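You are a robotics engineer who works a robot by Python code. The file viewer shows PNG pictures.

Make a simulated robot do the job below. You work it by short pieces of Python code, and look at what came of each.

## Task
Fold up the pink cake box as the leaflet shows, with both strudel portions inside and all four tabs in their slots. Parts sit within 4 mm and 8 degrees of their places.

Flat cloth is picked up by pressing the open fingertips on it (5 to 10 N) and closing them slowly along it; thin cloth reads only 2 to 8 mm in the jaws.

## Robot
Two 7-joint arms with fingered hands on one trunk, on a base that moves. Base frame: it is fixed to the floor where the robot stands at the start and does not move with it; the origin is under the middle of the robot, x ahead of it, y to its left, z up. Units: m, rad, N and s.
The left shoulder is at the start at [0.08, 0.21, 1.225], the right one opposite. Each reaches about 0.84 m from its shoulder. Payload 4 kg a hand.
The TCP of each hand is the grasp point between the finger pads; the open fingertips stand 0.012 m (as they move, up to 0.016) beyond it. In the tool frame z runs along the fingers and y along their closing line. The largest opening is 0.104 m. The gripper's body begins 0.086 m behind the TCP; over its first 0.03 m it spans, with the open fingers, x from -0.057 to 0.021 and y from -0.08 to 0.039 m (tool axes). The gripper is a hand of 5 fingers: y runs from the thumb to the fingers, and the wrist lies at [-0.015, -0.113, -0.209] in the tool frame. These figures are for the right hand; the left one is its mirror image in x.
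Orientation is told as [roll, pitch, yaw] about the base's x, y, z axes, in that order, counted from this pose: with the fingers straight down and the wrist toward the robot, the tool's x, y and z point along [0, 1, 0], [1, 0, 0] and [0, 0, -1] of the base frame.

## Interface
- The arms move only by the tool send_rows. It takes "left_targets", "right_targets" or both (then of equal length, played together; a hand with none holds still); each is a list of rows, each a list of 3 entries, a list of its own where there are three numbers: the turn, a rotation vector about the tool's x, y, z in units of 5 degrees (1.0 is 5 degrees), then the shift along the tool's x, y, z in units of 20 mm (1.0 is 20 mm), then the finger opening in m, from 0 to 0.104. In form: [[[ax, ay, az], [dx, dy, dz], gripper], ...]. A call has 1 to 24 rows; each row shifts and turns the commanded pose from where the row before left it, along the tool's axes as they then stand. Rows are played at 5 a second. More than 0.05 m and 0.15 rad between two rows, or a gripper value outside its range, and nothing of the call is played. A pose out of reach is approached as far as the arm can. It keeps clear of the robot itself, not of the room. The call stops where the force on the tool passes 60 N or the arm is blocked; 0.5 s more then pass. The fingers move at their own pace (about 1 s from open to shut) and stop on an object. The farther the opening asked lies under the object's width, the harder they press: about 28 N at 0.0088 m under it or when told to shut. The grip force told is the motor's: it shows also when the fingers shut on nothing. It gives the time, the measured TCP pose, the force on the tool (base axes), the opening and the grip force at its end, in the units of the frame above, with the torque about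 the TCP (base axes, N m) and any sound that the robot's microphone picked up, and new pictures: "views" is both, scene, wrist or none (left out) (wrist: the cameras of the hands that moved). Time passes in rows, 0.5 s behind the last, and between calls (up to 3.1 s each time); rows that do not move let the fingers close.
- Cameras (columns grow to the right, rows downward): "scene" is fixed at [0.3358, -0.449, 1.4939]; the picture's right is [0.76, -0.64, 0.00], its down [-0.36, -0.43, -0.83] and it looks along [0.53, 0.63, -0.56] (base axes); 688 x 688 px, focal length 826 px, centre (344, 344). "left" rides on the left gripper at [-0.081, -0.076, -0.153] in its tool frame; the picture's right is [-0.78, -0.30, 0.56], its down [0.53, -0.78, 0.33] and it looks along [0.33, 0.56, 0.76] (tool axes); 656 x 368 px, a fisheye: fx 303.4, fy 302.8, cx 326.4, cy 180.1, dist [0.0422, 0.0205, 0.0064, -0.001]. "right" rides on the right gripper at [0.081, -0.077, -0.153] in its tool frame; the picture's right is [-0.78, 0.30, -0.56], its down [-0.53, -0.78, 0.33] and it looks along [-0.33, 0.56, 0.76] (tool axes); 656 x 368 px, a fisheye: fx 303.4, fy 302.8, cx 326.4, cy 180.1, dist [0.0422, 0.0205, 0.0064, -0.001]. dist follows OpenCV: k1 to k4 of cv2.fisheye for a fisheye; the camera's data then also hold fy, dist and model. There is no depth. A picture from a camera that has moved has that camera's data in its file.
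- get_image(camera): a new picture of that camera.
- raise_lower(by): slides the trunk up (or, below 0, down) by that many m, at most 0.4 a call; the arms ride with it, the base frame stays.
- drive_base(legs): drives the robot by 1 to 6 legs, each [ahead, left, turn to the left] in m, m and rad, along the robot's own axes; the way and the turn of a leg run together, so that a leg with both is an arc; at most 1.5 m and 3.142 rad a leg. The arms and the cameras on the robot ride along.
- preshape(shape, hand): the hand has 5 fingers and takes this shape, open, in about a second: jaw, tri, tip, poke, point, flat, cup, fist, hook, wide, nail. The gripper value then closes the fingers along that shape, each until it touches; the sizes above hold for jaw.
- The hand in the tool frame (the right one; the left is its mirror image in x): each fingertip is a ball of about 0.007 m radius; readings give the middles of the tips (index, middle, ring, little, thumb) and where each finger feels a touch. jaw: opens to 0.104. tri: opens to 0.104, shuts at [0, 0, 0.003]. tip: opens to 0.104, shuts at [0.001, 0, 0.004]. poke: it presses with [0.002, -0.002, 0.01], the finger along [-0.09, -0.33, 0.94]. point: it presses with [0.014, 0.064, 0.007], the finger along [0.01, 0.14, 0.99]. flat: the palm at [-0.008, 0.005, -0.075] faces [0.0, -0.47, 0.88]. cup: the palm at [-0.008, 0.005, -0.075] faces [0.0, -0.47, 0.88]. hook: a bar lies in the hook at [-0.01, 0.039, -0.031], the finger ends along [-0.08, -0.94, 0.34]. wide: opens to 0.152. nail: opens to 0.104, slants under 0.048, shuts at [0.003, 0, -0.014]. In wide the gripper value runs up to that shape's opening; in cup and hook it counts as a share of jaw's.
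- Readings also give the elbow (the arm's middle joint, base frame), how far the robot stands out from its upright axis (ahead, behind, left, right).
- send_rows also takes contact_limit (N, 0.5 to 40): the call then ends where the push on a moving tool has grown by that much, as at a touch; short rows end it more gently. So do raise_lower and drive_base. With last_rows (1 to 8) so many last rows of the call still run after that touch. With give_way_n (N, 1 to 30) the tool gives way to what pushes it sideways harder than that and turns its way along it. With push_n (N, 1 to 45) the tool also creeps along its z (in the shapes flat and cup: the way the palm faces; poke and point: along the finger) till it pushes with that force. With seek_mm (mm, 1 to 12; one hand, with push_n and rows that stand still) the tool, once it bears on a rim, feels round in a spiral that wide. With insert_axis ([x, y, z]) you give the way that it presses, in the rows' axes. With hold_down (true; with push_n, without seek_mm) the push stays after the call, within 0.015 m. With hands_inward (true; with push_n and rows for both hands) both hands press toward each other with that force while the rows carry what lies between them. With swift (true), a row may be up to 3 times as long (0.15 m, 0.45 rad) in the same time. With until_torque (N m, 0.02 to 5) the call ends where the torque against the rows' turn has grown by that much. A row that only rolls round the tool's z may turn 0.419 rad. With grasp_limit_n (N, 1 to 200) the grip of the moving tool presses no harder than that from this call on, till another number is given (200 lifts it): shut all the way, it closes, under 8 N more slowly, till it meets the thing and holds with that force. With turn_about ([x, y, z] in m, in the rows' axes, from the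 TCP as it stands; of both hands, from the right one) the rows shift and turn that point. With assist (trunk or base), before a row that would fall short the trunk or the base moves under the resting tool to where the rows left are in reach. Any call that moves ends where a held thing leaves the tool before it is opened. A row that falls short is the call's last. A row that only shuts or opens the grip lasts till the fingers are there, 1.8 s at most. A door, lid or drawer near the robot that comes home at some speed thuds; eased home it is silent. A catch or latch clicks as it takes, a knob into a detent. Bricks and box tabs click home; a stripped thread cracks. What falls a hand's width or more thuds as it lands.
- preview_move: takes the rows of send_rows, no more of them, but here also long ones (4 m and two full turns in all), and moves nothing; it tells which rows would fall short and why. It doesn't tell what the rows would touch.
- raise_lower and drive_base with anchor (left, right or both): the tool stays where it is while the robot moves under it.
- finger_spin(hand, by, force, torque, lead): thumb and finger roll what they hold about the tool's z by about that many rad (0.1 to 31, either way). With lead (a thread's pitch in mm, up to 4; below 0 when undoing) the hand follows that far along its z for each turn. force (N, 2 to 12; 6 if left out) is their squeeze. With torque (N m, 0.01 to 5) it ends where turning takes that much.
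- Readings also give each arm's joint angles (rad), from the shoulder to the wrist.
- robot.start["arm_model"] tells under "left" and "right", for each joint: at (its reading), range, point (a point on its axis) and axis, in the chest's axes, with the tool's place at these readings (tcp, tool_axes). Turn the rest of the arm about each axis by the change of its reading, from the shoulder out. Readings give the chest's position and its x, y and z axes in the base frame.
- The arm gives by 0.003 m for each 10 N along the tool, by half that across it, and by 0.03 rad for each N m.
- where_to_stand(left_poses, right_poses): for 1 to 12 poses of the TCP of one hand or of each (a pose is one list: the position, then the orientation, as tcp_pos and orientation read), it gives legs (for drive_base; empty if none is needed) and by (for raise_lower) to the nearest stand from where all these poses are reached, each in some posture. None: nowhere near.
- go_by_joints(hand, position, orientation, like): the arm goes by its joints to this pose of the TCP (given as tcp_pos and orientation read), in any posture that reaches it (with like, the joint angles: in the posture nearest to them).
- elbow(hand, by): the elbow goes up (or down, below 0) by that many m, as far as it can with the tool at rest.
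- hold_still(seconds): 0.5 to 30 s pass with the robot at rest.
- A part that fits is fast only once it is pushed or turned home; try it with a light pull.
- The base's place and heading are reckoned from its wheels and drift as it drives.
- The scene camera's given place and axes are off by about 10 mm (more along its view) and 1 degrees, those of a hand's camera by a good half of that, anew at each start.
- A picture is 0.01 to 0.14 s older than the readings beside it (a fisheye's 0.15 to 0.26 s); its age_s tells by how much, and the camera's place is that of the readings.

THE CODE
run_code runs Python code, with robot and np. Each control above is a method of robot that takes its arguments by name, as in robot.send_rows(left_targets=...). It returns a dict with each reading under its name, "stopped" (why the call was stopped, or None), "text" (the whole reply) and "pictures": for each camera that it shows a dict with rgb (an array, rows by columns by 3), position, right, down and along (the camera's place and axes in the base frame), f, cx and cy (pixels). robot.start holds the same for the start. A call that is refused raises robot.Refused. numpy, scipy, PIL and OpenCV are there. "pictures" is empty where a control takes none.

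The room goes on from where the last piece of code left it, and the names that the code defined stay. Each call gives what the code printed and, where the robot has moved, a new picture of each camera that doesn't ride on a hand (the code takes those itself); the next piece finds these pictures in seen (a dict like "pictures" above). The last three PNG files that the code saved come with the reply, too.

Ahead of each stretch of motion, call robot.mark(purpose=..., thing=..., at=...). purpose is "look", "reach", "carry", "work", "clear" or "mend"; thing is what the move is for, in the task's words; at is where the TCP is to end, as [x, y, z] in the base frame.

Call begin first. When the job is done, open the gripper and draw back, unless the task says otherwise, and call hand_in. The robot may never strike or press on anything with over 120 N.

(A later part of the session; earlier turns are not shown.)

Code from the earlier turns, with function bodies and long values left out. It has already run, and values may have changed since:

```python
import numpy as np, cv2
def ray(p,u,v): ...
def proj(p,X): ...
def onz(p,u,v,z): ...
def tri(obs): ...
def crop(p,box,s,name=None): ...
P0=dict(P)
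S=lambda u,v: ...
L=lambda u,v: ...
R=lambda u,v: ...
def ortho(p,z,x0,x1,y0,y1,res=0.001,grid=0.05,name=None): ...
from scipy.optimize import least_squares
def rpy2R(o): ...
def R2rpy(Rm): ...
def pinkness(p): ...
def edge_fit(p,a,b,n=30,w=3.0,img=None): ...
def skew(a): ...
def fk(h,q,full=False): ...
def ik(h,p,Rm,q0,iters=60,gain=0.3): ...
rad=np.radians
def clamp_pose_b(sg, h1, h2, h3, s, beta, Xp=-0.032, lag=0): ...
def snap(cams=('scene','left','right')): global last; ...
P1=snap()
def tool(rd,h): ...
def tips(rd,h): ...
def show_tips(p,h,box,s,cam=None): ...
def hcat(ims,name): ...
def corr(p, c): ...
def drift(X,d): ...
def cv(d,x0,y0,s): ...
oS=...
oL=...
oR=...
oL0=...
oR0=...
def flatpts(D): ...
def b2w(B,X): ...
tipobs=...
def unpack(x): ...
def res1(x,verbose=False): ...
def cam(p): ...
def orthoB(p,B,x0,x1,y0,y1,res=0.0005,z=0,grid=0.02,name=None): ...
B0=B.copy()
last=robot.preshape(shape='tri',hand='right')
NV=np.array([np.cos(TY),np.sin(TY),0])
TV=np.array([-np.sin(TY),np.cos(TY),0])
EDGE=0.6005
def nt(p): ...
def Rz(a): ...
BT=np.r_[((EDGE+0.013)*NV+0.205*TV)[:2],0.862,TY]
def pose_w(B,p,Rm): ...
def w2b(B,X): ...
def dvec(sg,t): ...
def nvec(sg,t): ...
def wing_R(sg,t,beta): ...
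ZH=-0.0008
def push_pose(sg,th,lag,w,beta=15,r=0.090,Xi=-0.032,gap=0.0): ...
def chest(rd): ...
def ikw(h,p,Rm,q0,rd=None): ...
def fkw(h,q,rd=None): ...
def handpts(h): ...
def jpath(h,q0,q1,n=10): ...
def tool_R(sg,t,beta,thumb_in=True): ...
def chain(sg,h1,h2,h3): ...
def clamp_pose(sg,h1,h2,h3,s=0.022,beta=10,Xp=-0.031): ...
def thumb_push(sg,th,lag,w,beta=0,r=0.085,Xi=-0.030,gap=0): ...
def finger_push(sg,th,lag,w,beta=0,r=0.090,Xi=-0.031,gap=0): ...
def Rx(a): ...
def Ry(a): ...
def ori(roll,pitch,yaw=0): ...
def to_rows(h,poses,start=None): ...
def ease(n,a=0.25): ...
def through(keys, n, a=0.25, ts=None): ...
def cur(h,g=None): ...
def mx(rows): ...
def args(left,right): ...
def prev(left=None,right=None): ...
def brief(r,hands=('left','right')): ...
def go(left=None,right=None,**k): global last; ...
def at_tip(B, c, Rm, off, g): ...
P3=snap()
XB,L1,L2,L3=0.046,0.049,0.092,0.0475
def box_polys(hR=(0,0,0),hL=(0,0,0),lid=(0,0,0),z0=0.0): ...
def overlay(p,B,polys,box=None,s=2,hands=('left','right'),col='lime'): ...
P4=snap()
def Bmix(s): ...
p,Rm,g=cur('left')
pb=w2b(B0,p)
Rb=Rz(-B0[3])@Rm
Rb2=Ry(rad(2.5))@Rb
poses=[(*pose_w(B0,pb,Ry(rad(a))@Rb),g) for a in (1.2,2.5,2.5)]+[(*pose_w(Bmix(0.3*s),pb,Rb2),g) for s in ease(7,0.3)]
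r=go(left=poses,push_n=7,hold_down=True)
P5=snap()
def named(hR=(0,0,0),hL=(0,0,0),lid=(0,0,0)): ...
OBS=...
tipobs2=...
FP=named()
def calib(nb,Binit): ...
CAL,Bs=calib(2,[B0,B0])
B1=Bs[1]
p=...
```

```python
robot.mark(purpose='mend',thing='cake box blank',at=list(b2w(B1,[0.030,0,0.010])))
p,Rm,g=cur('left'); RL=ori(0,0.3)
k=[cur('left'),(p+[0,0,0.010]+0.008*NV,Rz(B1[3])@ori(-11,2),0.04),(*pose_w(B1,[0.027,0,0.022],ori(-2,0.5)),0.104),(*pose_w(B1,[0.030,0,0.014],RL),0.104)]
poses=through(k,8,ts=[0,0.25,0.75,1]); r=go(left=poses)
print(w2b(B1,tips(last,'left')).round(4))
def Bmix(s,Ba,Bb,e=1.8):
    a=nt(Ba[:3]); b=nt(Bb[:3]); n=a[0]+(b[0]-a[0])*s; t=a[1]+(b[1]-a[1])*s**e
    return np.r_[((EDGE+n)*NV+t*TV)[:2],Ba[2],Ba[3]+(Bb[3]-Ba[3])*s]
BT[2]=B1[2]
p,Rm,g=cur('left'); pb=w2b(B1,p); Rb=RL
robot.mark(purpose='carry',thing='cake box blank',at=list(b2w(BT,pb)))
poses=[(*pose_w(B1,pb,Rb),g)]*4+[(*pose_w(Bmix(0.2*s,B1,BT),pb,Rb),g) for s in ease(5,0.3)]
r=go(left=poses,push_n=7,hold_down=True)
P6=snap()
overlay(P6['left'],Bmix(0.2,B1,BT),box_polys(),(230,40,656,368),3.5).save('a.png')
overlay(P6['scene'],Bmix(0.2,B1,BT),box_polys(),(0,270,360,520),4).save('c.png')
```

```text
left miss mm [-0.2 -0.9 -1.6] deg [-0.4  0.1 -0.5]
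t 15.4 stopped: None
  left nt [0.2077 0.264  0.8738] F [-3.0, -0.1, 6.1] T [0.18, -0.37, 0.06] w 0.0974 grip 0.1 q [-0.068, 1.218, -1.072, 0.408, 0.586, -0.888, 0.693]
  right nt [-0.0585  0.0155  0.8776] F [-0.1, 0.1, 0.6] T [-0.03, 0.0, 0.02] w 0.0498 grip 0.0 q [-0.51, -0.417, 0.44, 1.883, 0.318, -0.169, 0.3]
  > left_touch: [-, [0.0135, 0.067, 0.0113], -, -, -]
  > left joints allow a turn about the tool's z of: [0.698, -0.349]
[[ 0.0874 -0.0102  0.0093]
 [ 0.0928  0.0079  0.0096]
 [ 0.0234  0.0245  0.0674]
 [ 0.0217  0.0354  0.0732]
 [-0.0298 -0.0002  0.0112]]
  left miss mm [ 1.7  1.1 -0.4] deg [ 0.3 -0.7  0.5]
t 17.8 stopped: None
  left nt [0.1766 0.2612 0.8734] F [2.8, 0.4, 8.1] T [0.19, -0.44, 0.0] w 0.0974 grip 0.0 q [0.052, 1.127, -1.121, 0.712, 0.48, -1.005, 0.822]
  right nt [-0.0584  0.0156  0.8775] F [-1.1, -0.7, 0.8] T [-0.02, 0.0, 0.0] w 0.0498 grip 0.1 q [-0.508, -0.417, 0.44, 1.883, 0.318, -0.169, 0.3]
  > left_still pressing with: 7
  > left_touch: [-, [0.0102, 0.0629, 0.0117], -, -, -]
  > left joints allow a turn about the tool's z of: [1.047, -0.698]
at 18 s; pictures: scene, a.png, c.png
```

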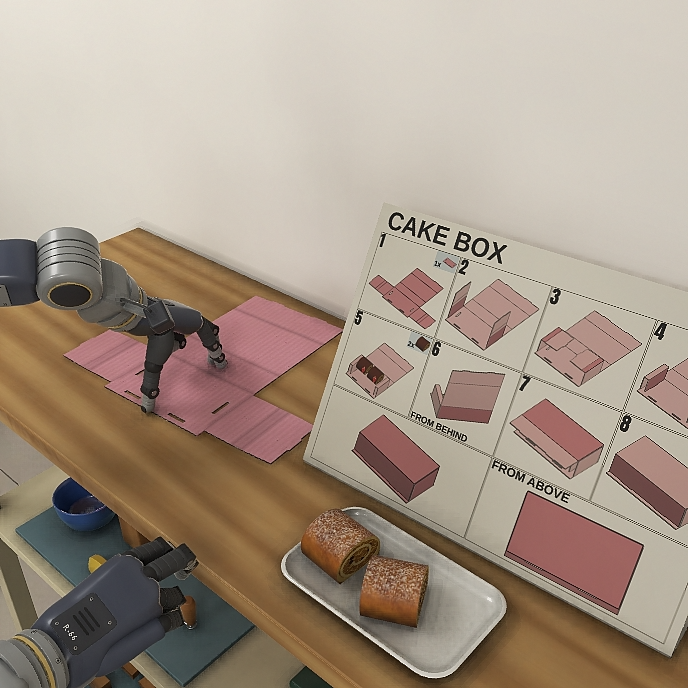

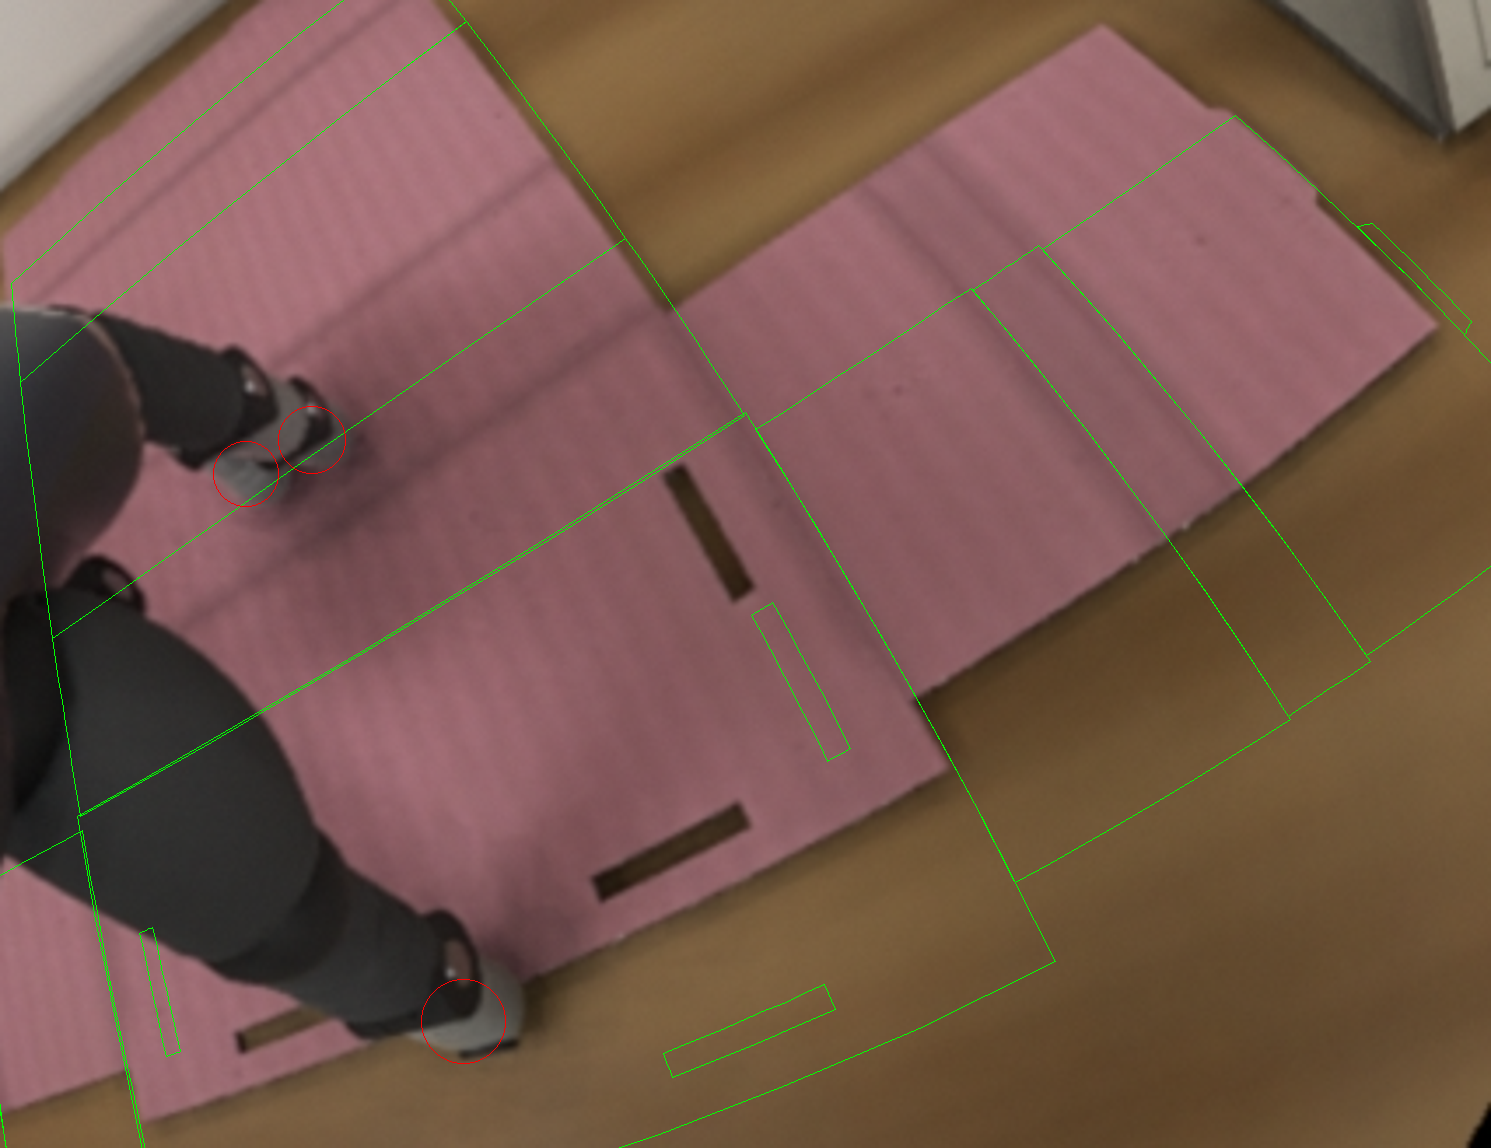

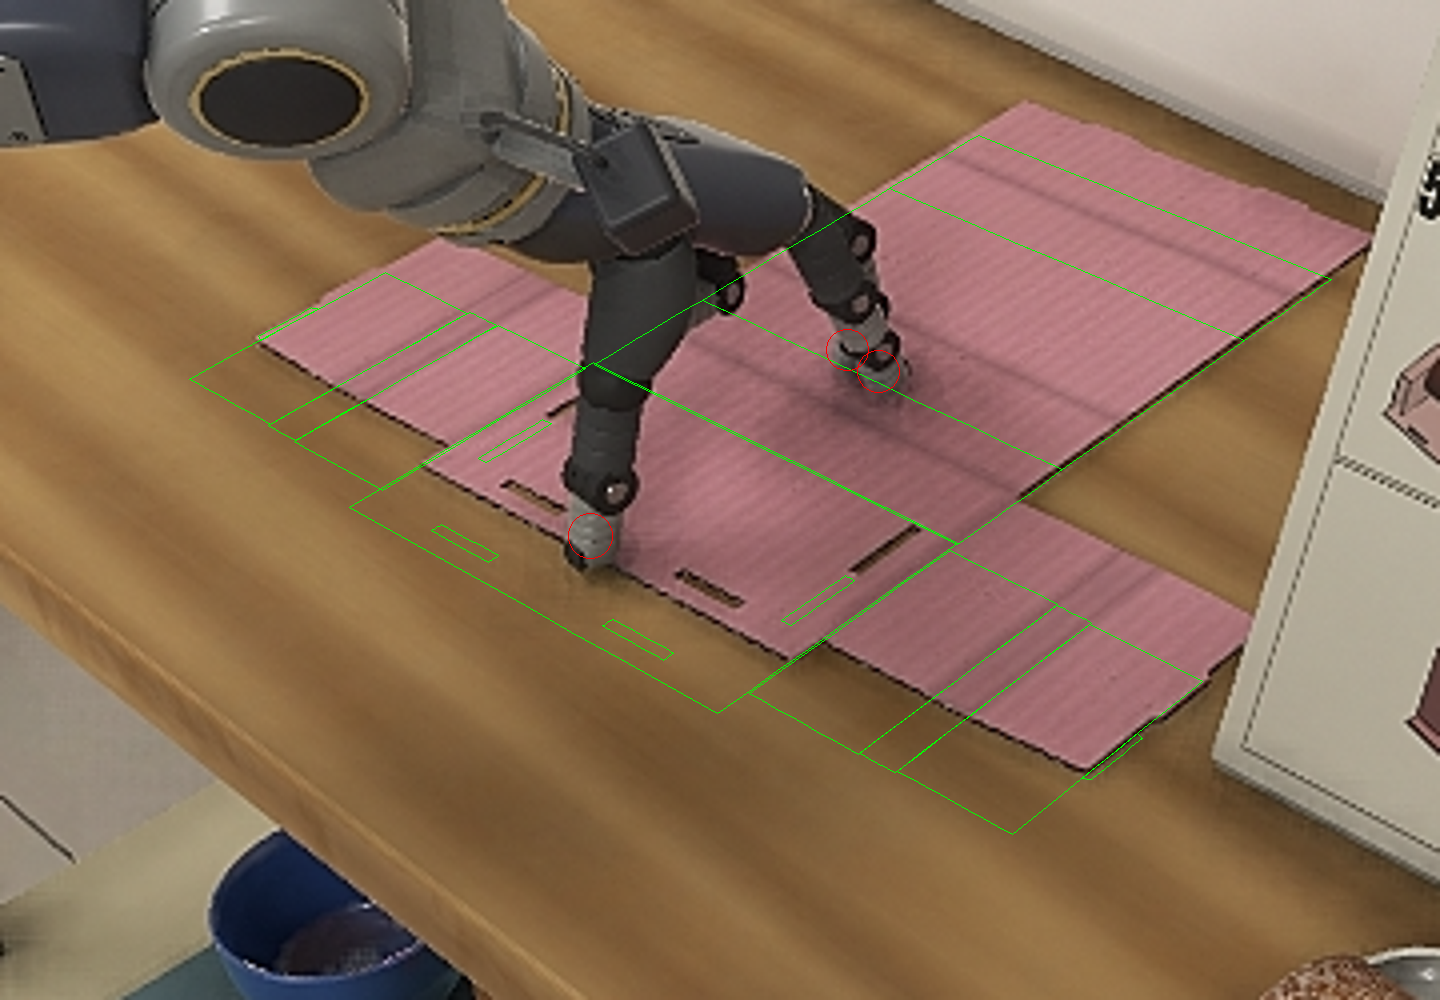

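```python
print(last['left_fingertips'],last['left_touch'])
overlay(P6['right'],B1,{},(40,40,220,160),8).save('b.png')
overlay(P6['scene'],B0,{},(120,300,260,430),8).save('c.png')
def fit_pose(obs,Binit,pts=None):
    pts=pts or FP
    def res(x):
        Bx=np.r_[x[:2],Binit[2],x[2]]
        return np.concatenate([(proj(cam(p),b2w(Bx,[pts[k] for k in o]))-np.array(list(o.values()))).ravel()*(1 if p['cam']=='scene' else 0.6) for p,o in obs])
    s=least_squares(res,[Binit[0],Binit[1],Binit[3]],x_scale=0.01); print('rms',s.fun.std().round(2)); return np.r_[s.x[:2],Binit[2],s.x[2]]
B2=fit_pose([(P6['left'],cv(dict(lipR=(949,768),w3fR=(1440,326),w3bR=(1103,23),w0bR=(674,309),sR=(709,533),fR=(671,852),lipL=(143,1122)),230,40,3.5)),
 (P6['scene'],cv(dict(lipR=(790,657),lipL=(424,464),w3fR=(1087,769),w3fL=(255,343),l3L=(1025,100),sR=(885,549),fR=(709,588)),0,270,4))],B1)
print(B2,nt(B2[:3])); print(w2b(B2,tips(last,'left')).round(4))
```

```text
[[-0.0088, 0.0578, 0.0032], [0.0089, 0.0611, 0.0036], [0.025, -0.0063, -0.0552], [0.0358, -0.0081, -0.0611], [-0.0002, -0.0596, 0.0004]] [None, [0.0102, 0.0629, 0.0117], None, None, None]
rms 0.63
[0.73565602 0.35922969 0.86142029 0.21826406] [0.17491494 0.26261648 0.86142029]
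[[ 0.0594 -0.0105  0.0098]
 [ 0.0627  0.0072  0.0095]
 [-0.0057  0.0233  0.0671]
 [-0.0076  0.034   0.073 ]
 [-0.058  -0.0017  0.0105]]
at 18 s; pictures: b.png, c.png
```

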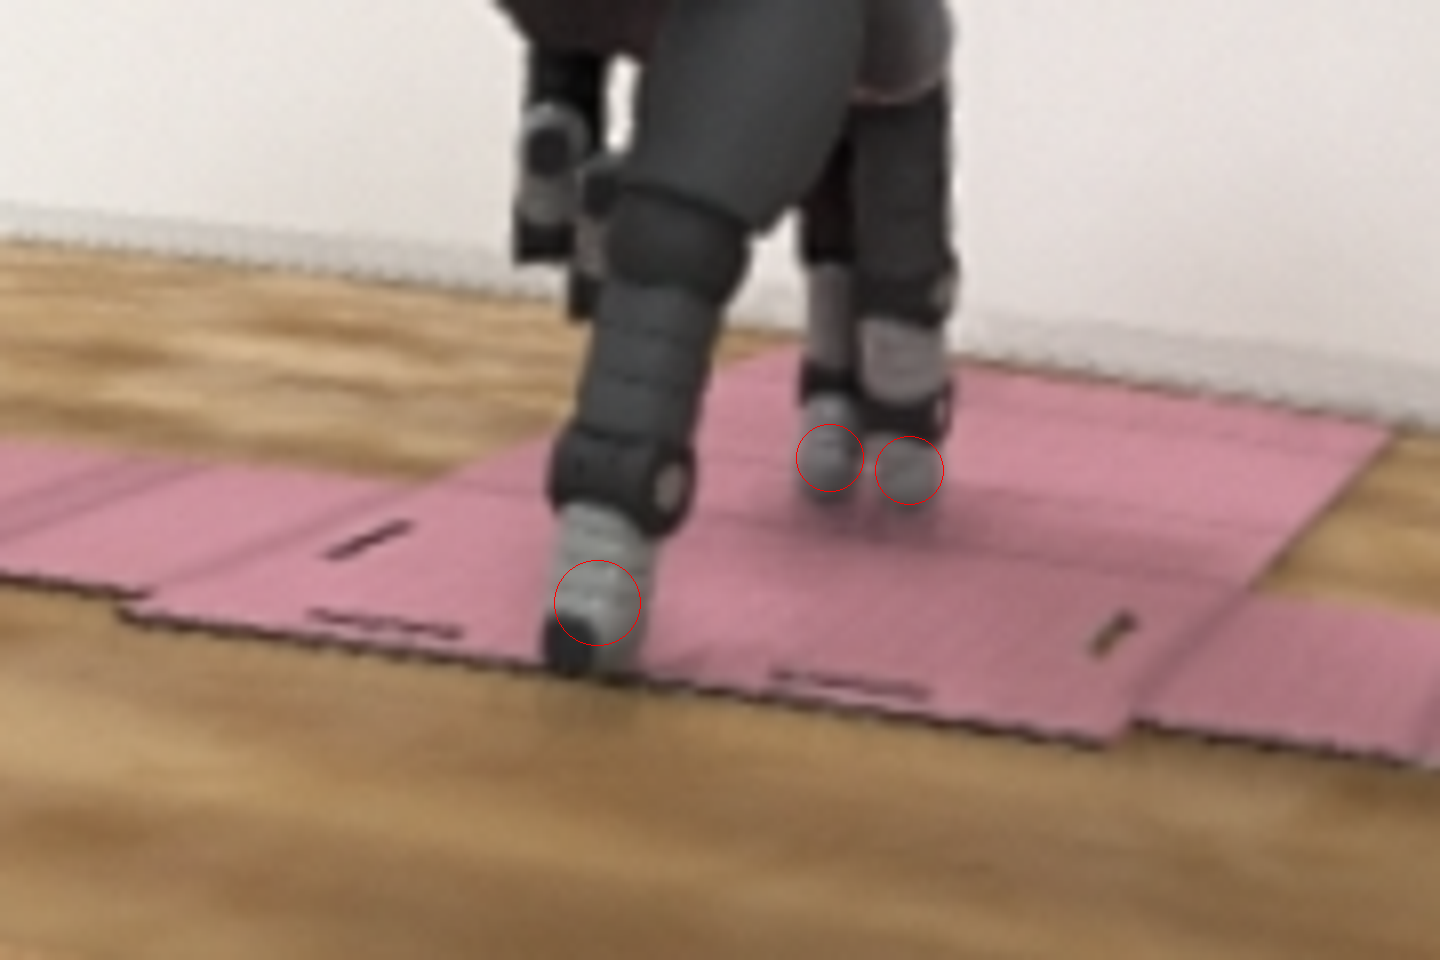

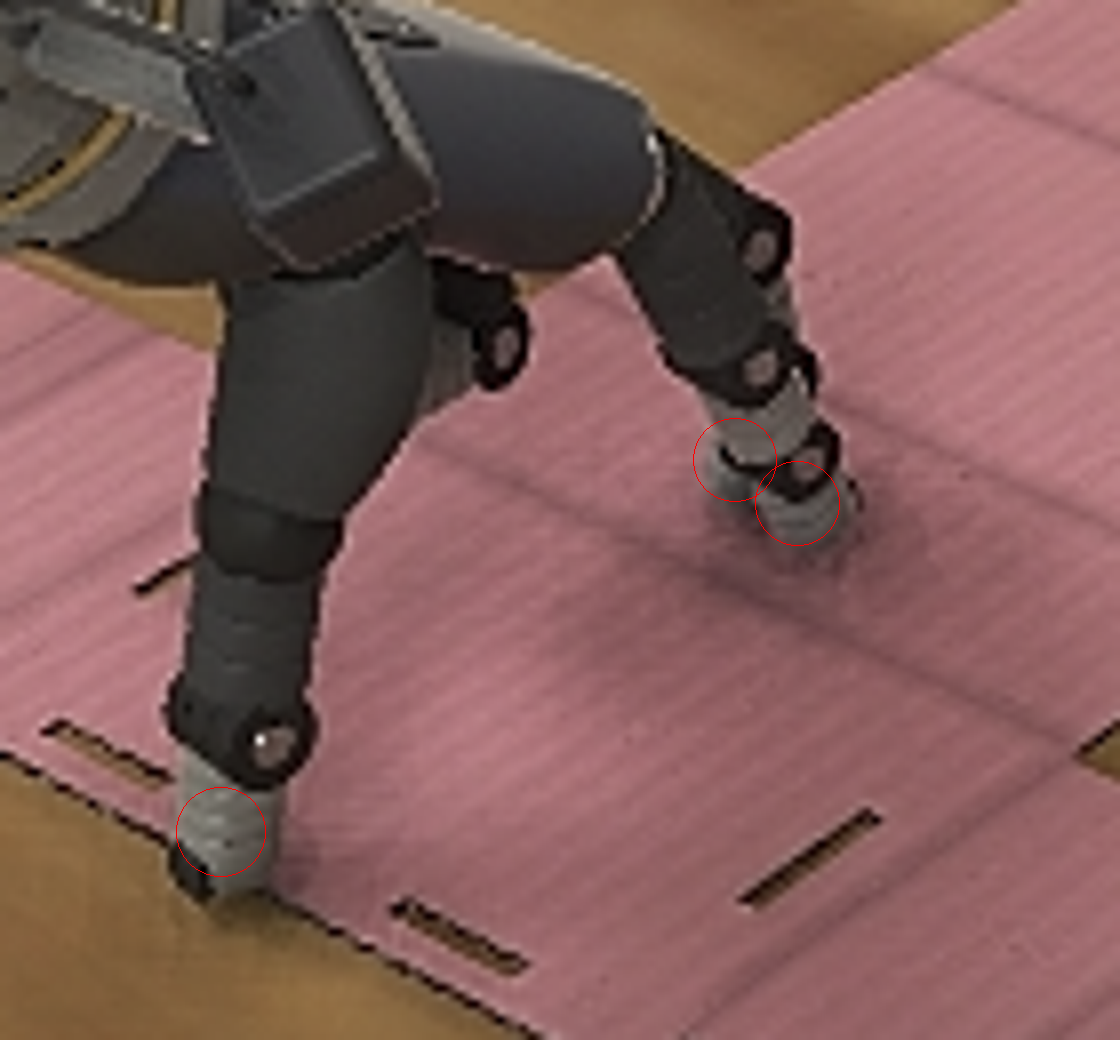

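```python
RL=ori(15,1.0); pb=np.array([0.028,0.035,0.0125])
robot.mark(purpose='mend',thing='cake box blank',at=list(b2w(B2,pb)))
p,Rm,g=cur('left')
k=[cur('left'),(p+[0,0,0.009]+0.006*NV+0.006*TV,Rz(B2[3])@ori(3,0.5),g),(*pose_w(B2,pb+[-0.002,-0.002,0.010],ori(13,1)),g),(*pose_w(B2,pb+[0,0,0.003],RL),g)]
poses=through(k,7,ts=[0,0.25,0.75,1]); prev(left=poses); r=go(left=poses)
print(w2b(B2,tips(last,'left')).round(4))
p,Rm,g=cur('left'); pb=w2b(B2,p); Rb=RL
robot.mark(purpose='carry',thing='cake box blank',at=list(b2w(BT,pb)))
poses=[(*pose_w(B2,pb,Rb),g)]*4+[(*pose_w(Bmix(0.13*s,B2,BT),pb,Rb),g) for s in ease(4,0.3)]
r=go(left=poses,push_n=8,hold_down=True)
print(last['left_fingertips']); print(w2b(Bmix(0.13,B2,BT),tips(last,'left')).round(4))
P7=snap()
overlay(P7['left'],Bmix(0.13,B2,BT),box_polys(),(230,40,656,368),3.5).save('a.png')
overlay(P7['scene'],Bmix(0.13,B2,BT),box_polys(),(0,270,360,520),4).save('c.png')
```

```text
{'left_targets': (np.float64(0.0146), np.float64(0.06))}
every row is in reach
left fingertips at the last pose, as now bent (base frame): [[0.811, 0.403, 0.864], [0.808, 0.421, 0.868], [0.744, 0.407, 0.929], [0.741, 0.416, 0.939], [0.694, 0.387, 0.869]]
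  left miss mm [-1.6 -1.  -3.7] deg [-0.3  0.8 -0.1]
t 20.1 stopped: None
  left nt [0.1979 0.2993 0.8732] F [-0.7, 0.1, 2.8] T [0.01, -0.16, -0.02] w 0.0974 grip 0.2 q [-0.096, 1.229, -1.159, 0.407, 0.447, -1.023, 0.696]
  right nt [-0.059   0.0145  0.8778] F [-1.3, 0.4, 0.8] T [0.01, -0.01, 0.0] w 0.0498 grip 0.2 q [-0.508, -0.419, 0.438, 1.885, 0.318, -0.169, 0.3]
  > left_touch: [[-0.0103, 0.06, 0.0076], -, -, -, -]
  > left joints allow a turn about the tool's z of: [0.698, -0.349]
[[ 0.084   0.0264  0.0065]
 [ 0.0854  0.0434  0.0103]
 [ 0.0199  0.0445  0.0715]
 [ 0.0181  0.0534  0.08  ]
 [-0.0334  0.0347  0.0112]]
  left miss mm [ 0.7  0.6 -0.9] deg [-0.1  0.3 -0.3]
t 22.3 stopped: None
  left nt [0.1781 0.2981 0.8723] F [3.6, 0.8, 9.1] T [-0.06, 0.27, 0.03] w 0.0935 grip 0.1 q [-0.003, 1.171, -1.185, 0.616, 0.394, -1.103, 0.752]
  right nt [-0.0588  0.0144  0.8776] F [0.0, -0.7, 0.2] T [-0.01, 0.0, 0.01] w 0.0498 grip 0.2 q [-0.508, -0.419, 0.44, 1.883, 0.318, -0.169, 0.3]
  > left_still pressing with: 8
  > left_touch: [[-0.0107, 0.0622, 0.007], [0.004, 0.062, 0.0122], -, -, [-0.0028, -0.0632, 0.0077]]
  > left joints allow a turn about the tool's z of: [1.047, -0.524]
[[-0.0089, 0.0605, 0.0023], [0.0075, 0.0592, 0.0048], [0.025, -0.0063, -0.0552], [0.0358, -0.0081, -0.0611], [-0.0005, -0.0566, 0.0019]]
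[[ 0.0875  0.0263  0.007 ]
 [ 0.0864  0.0428  0.0088]
 [ 0.0202  0.0449  0.0706]
 [ 0.0184  0.0538  0.0791]
 [-0.0295  0.0354  0.0083]]
at 23 s; pictures: scene, a.png, c.png
```

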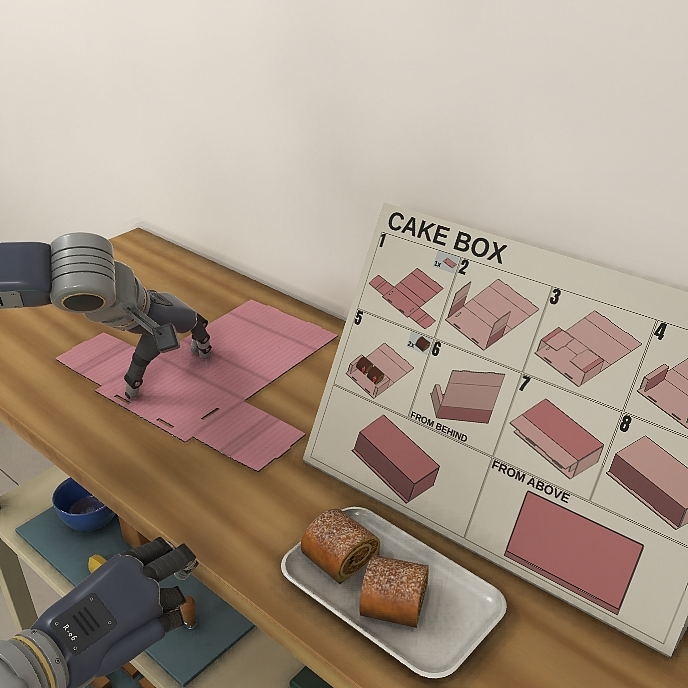

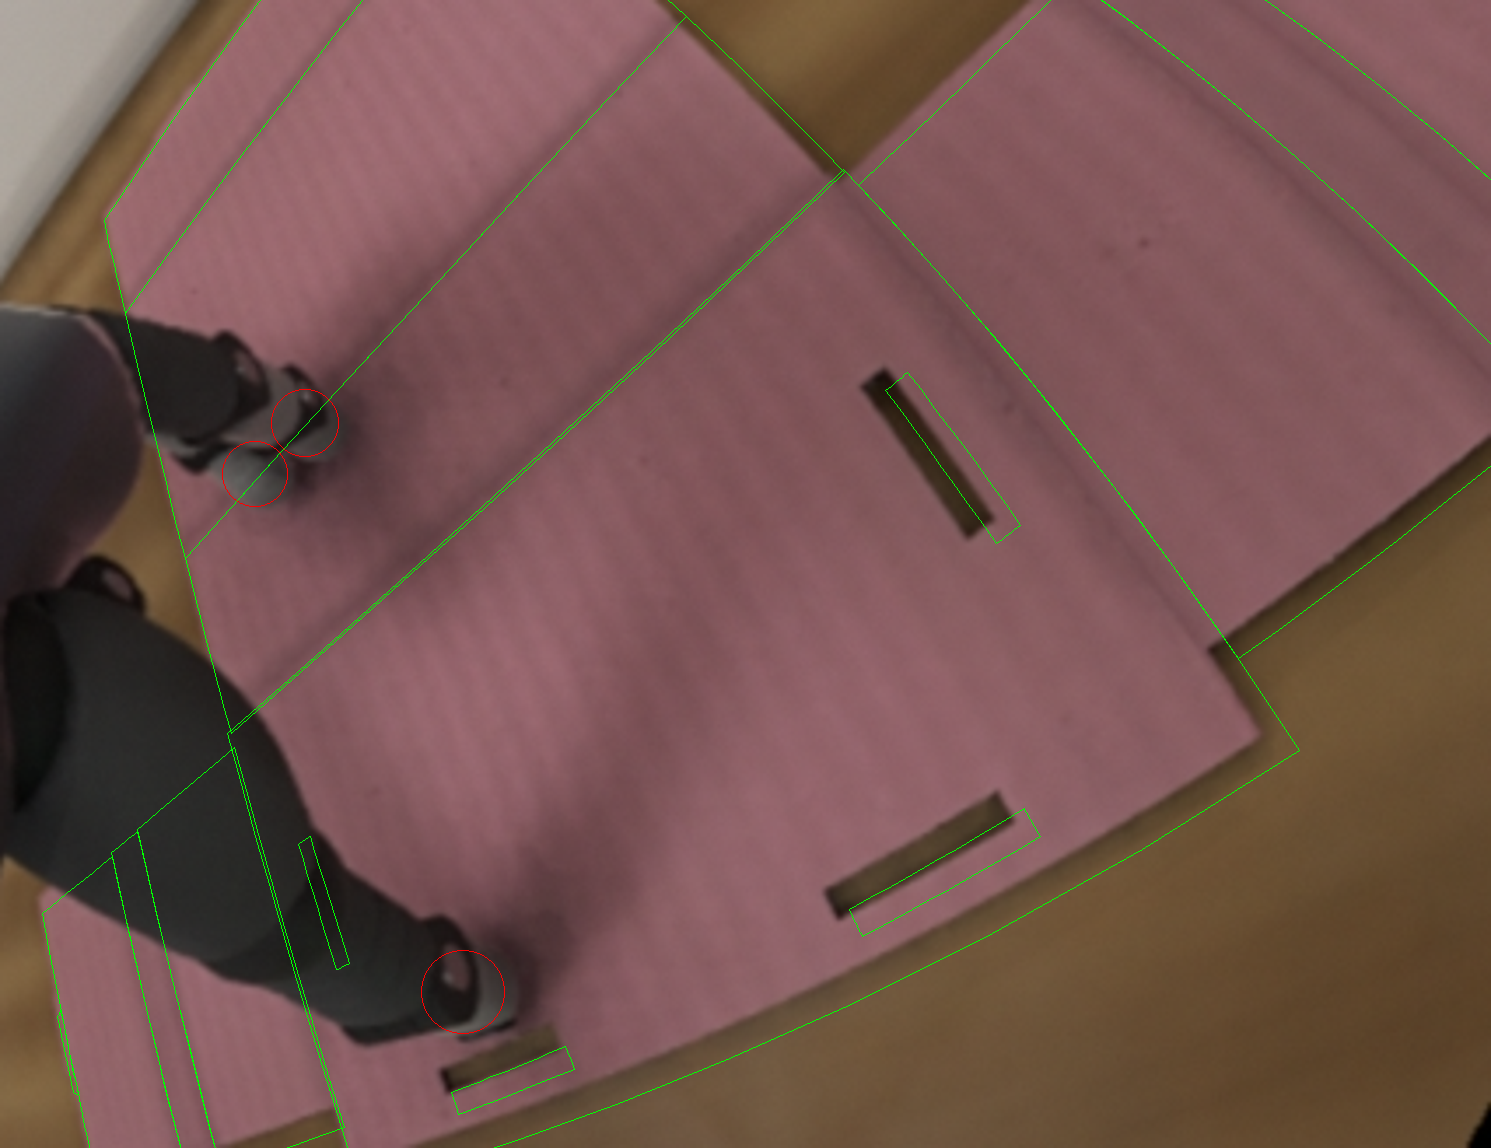

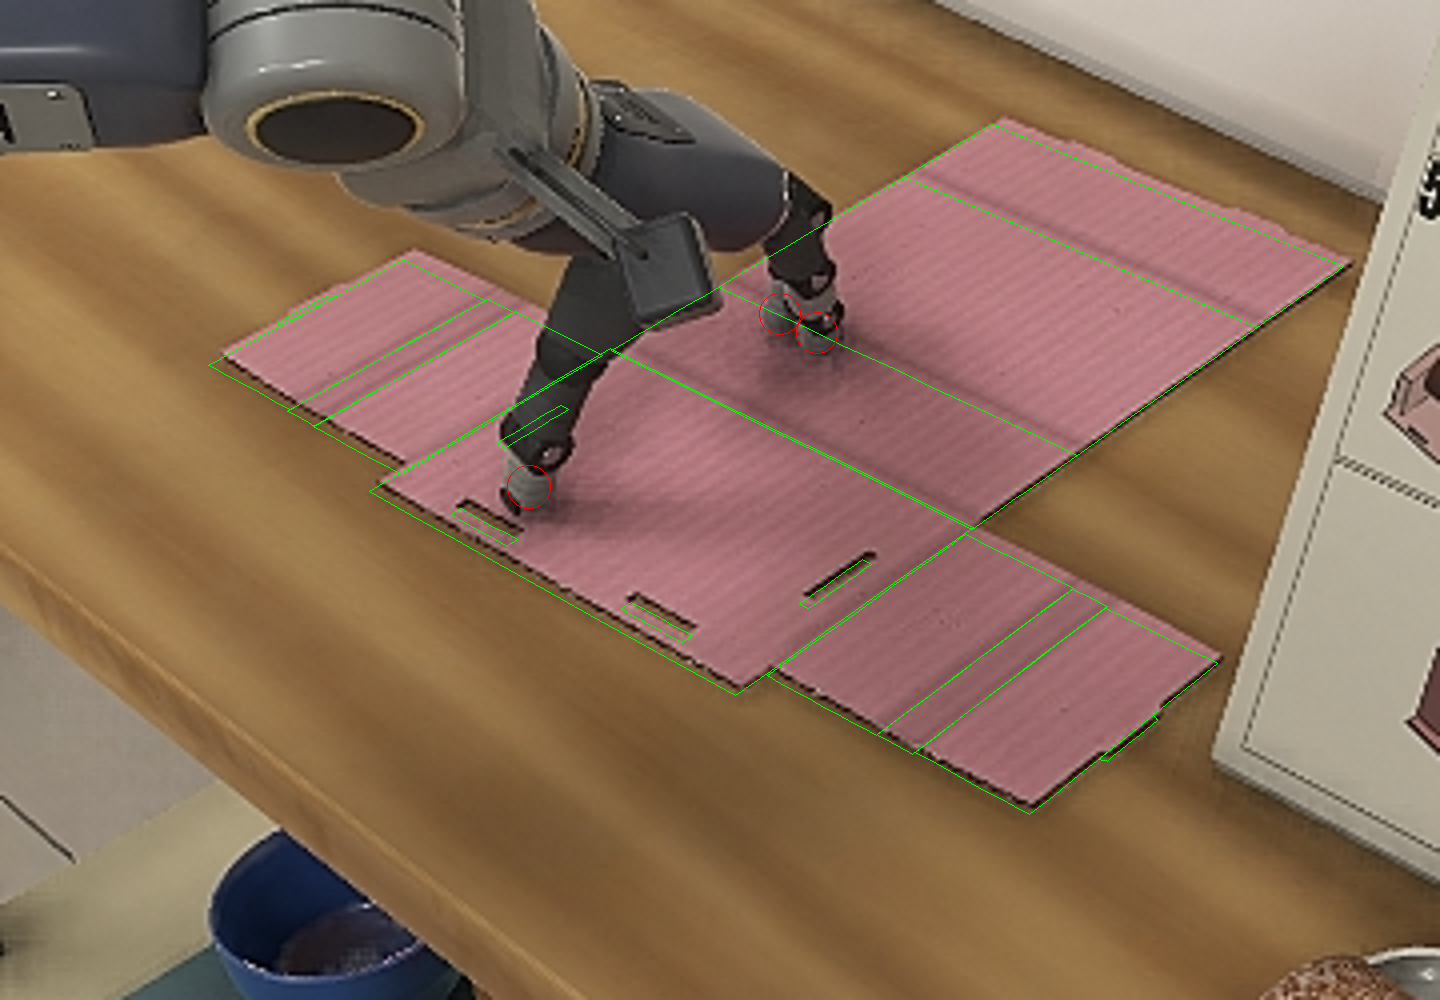

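```python
B3=fit_pose([(P7['left'],cv(dict(lipR=(1261,736),w0fR=(1210,650),w0bR=(835,177),sR=(928,454),fR=(919,855)),230,40,3.5)),
 (P7['scene'],cv(dict(lipR=(739,687),lipL=(378,483),w3fR=(1031,805),w3fL=(220,354),l3L=(1002,116),sR=(840,577),fR=(661,612),w3bR=(1224,656),w3bL=(413,249),l3R=(1353,262)),0,270,4))],B2)
print(B3,nt(B3[:3]))
p,Rm,g=cur('left'); pb=w2b(B3,p); Rb=Rz(-B3[3])@Rm
Bg=BT.copy(); Bg[:3]-=0.001*NV; Bg[3]-=0.004
S_=ease(14,0.25)
poses=[(*pose_w(Bmix(s,B3,Bg,1.4),pb,Ry(rad(0.8*s**2))@Rb),g) for s in S_]
prev(left=poses)
r=go(left=poses,push_n=8,hold_down=True)
print(last['left_fingertips']); print(w2b(BT,tips(last,'left')).round(4))
P8=snap()
overlay(P8['left'],BT,box_polys(),(230,0,656,368),3.5).save('a.png')
overlay(P8['right'],BT,box_polys(),(0,20,420,330),3.5).save('b.png')
overlay(P8['scene'],BT,box_polys(),(0,340,330,620),4).save('c.png')
```

```text
rms 0.55
[0.71863284 0.35781777 0.86142029 0.19733455] [0.15785056 0.26338401 0.86142029]
{'left_targets': (np.float64(0.0142), np.float64(0.007))}
every row is in reach
left fingertips at the last pose, as now bent (base frame): [[0.652, 0.317, 0.861], [0.655, 0.334, 0.865], [0.59, 0.326, 0.926], [0.588, 0.335, 0.936], [0.543, 0.309, 0.866]]
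  left miss mm [2.7 2.5 0.6] deg [ 0.3 -1.6  1. ]
t 28.2 stopped: None
  left nt [0.0378 0.2403 0.8729] F [3.7, 3.8, 11.9] T [0.01, -0.74, 0.15] w 0.098 grip 0.0 q [0.147, 0.934, -1.285, 1.307, 0.182, -1.496, 0.977]
  right nt [-0.0577  0.0163  0.8772] F [0.5, -0.9, -0.3] T [0.01, -0.03, -0.01] w 0.0498 grip 0.0 q [-0.51, -0.415, 0.442, 1.881, 0.318, -0.171, 0.3]
  > left_still pressing with: 8
  > left_touch: [[-0.0125, 0.0609, 0.0082], -, -, -, -]
  > left joints allow a turn about the tool's z of: [2.094, -1.396]
[[-0.0084, 0.0557, 0.0044], [0.0092, 0.0588, 0.0043], [0.025, -0.0063, -0.0552], [0.0358, -0.0081, -0.0611], [0.0004, -0.0616, 0.0001]]
[[ 0.0807  0.029   0.0064]
 [ 0.0835  0.046   0.0112]
 [ 0.0169  0.045   0.0711]
 [ 0.0148  0.0538  0.0796]
 [-0.0368  0.0349  0.0099]]
at 28 s; pictures: scene, a.png, b.png, c.png
```

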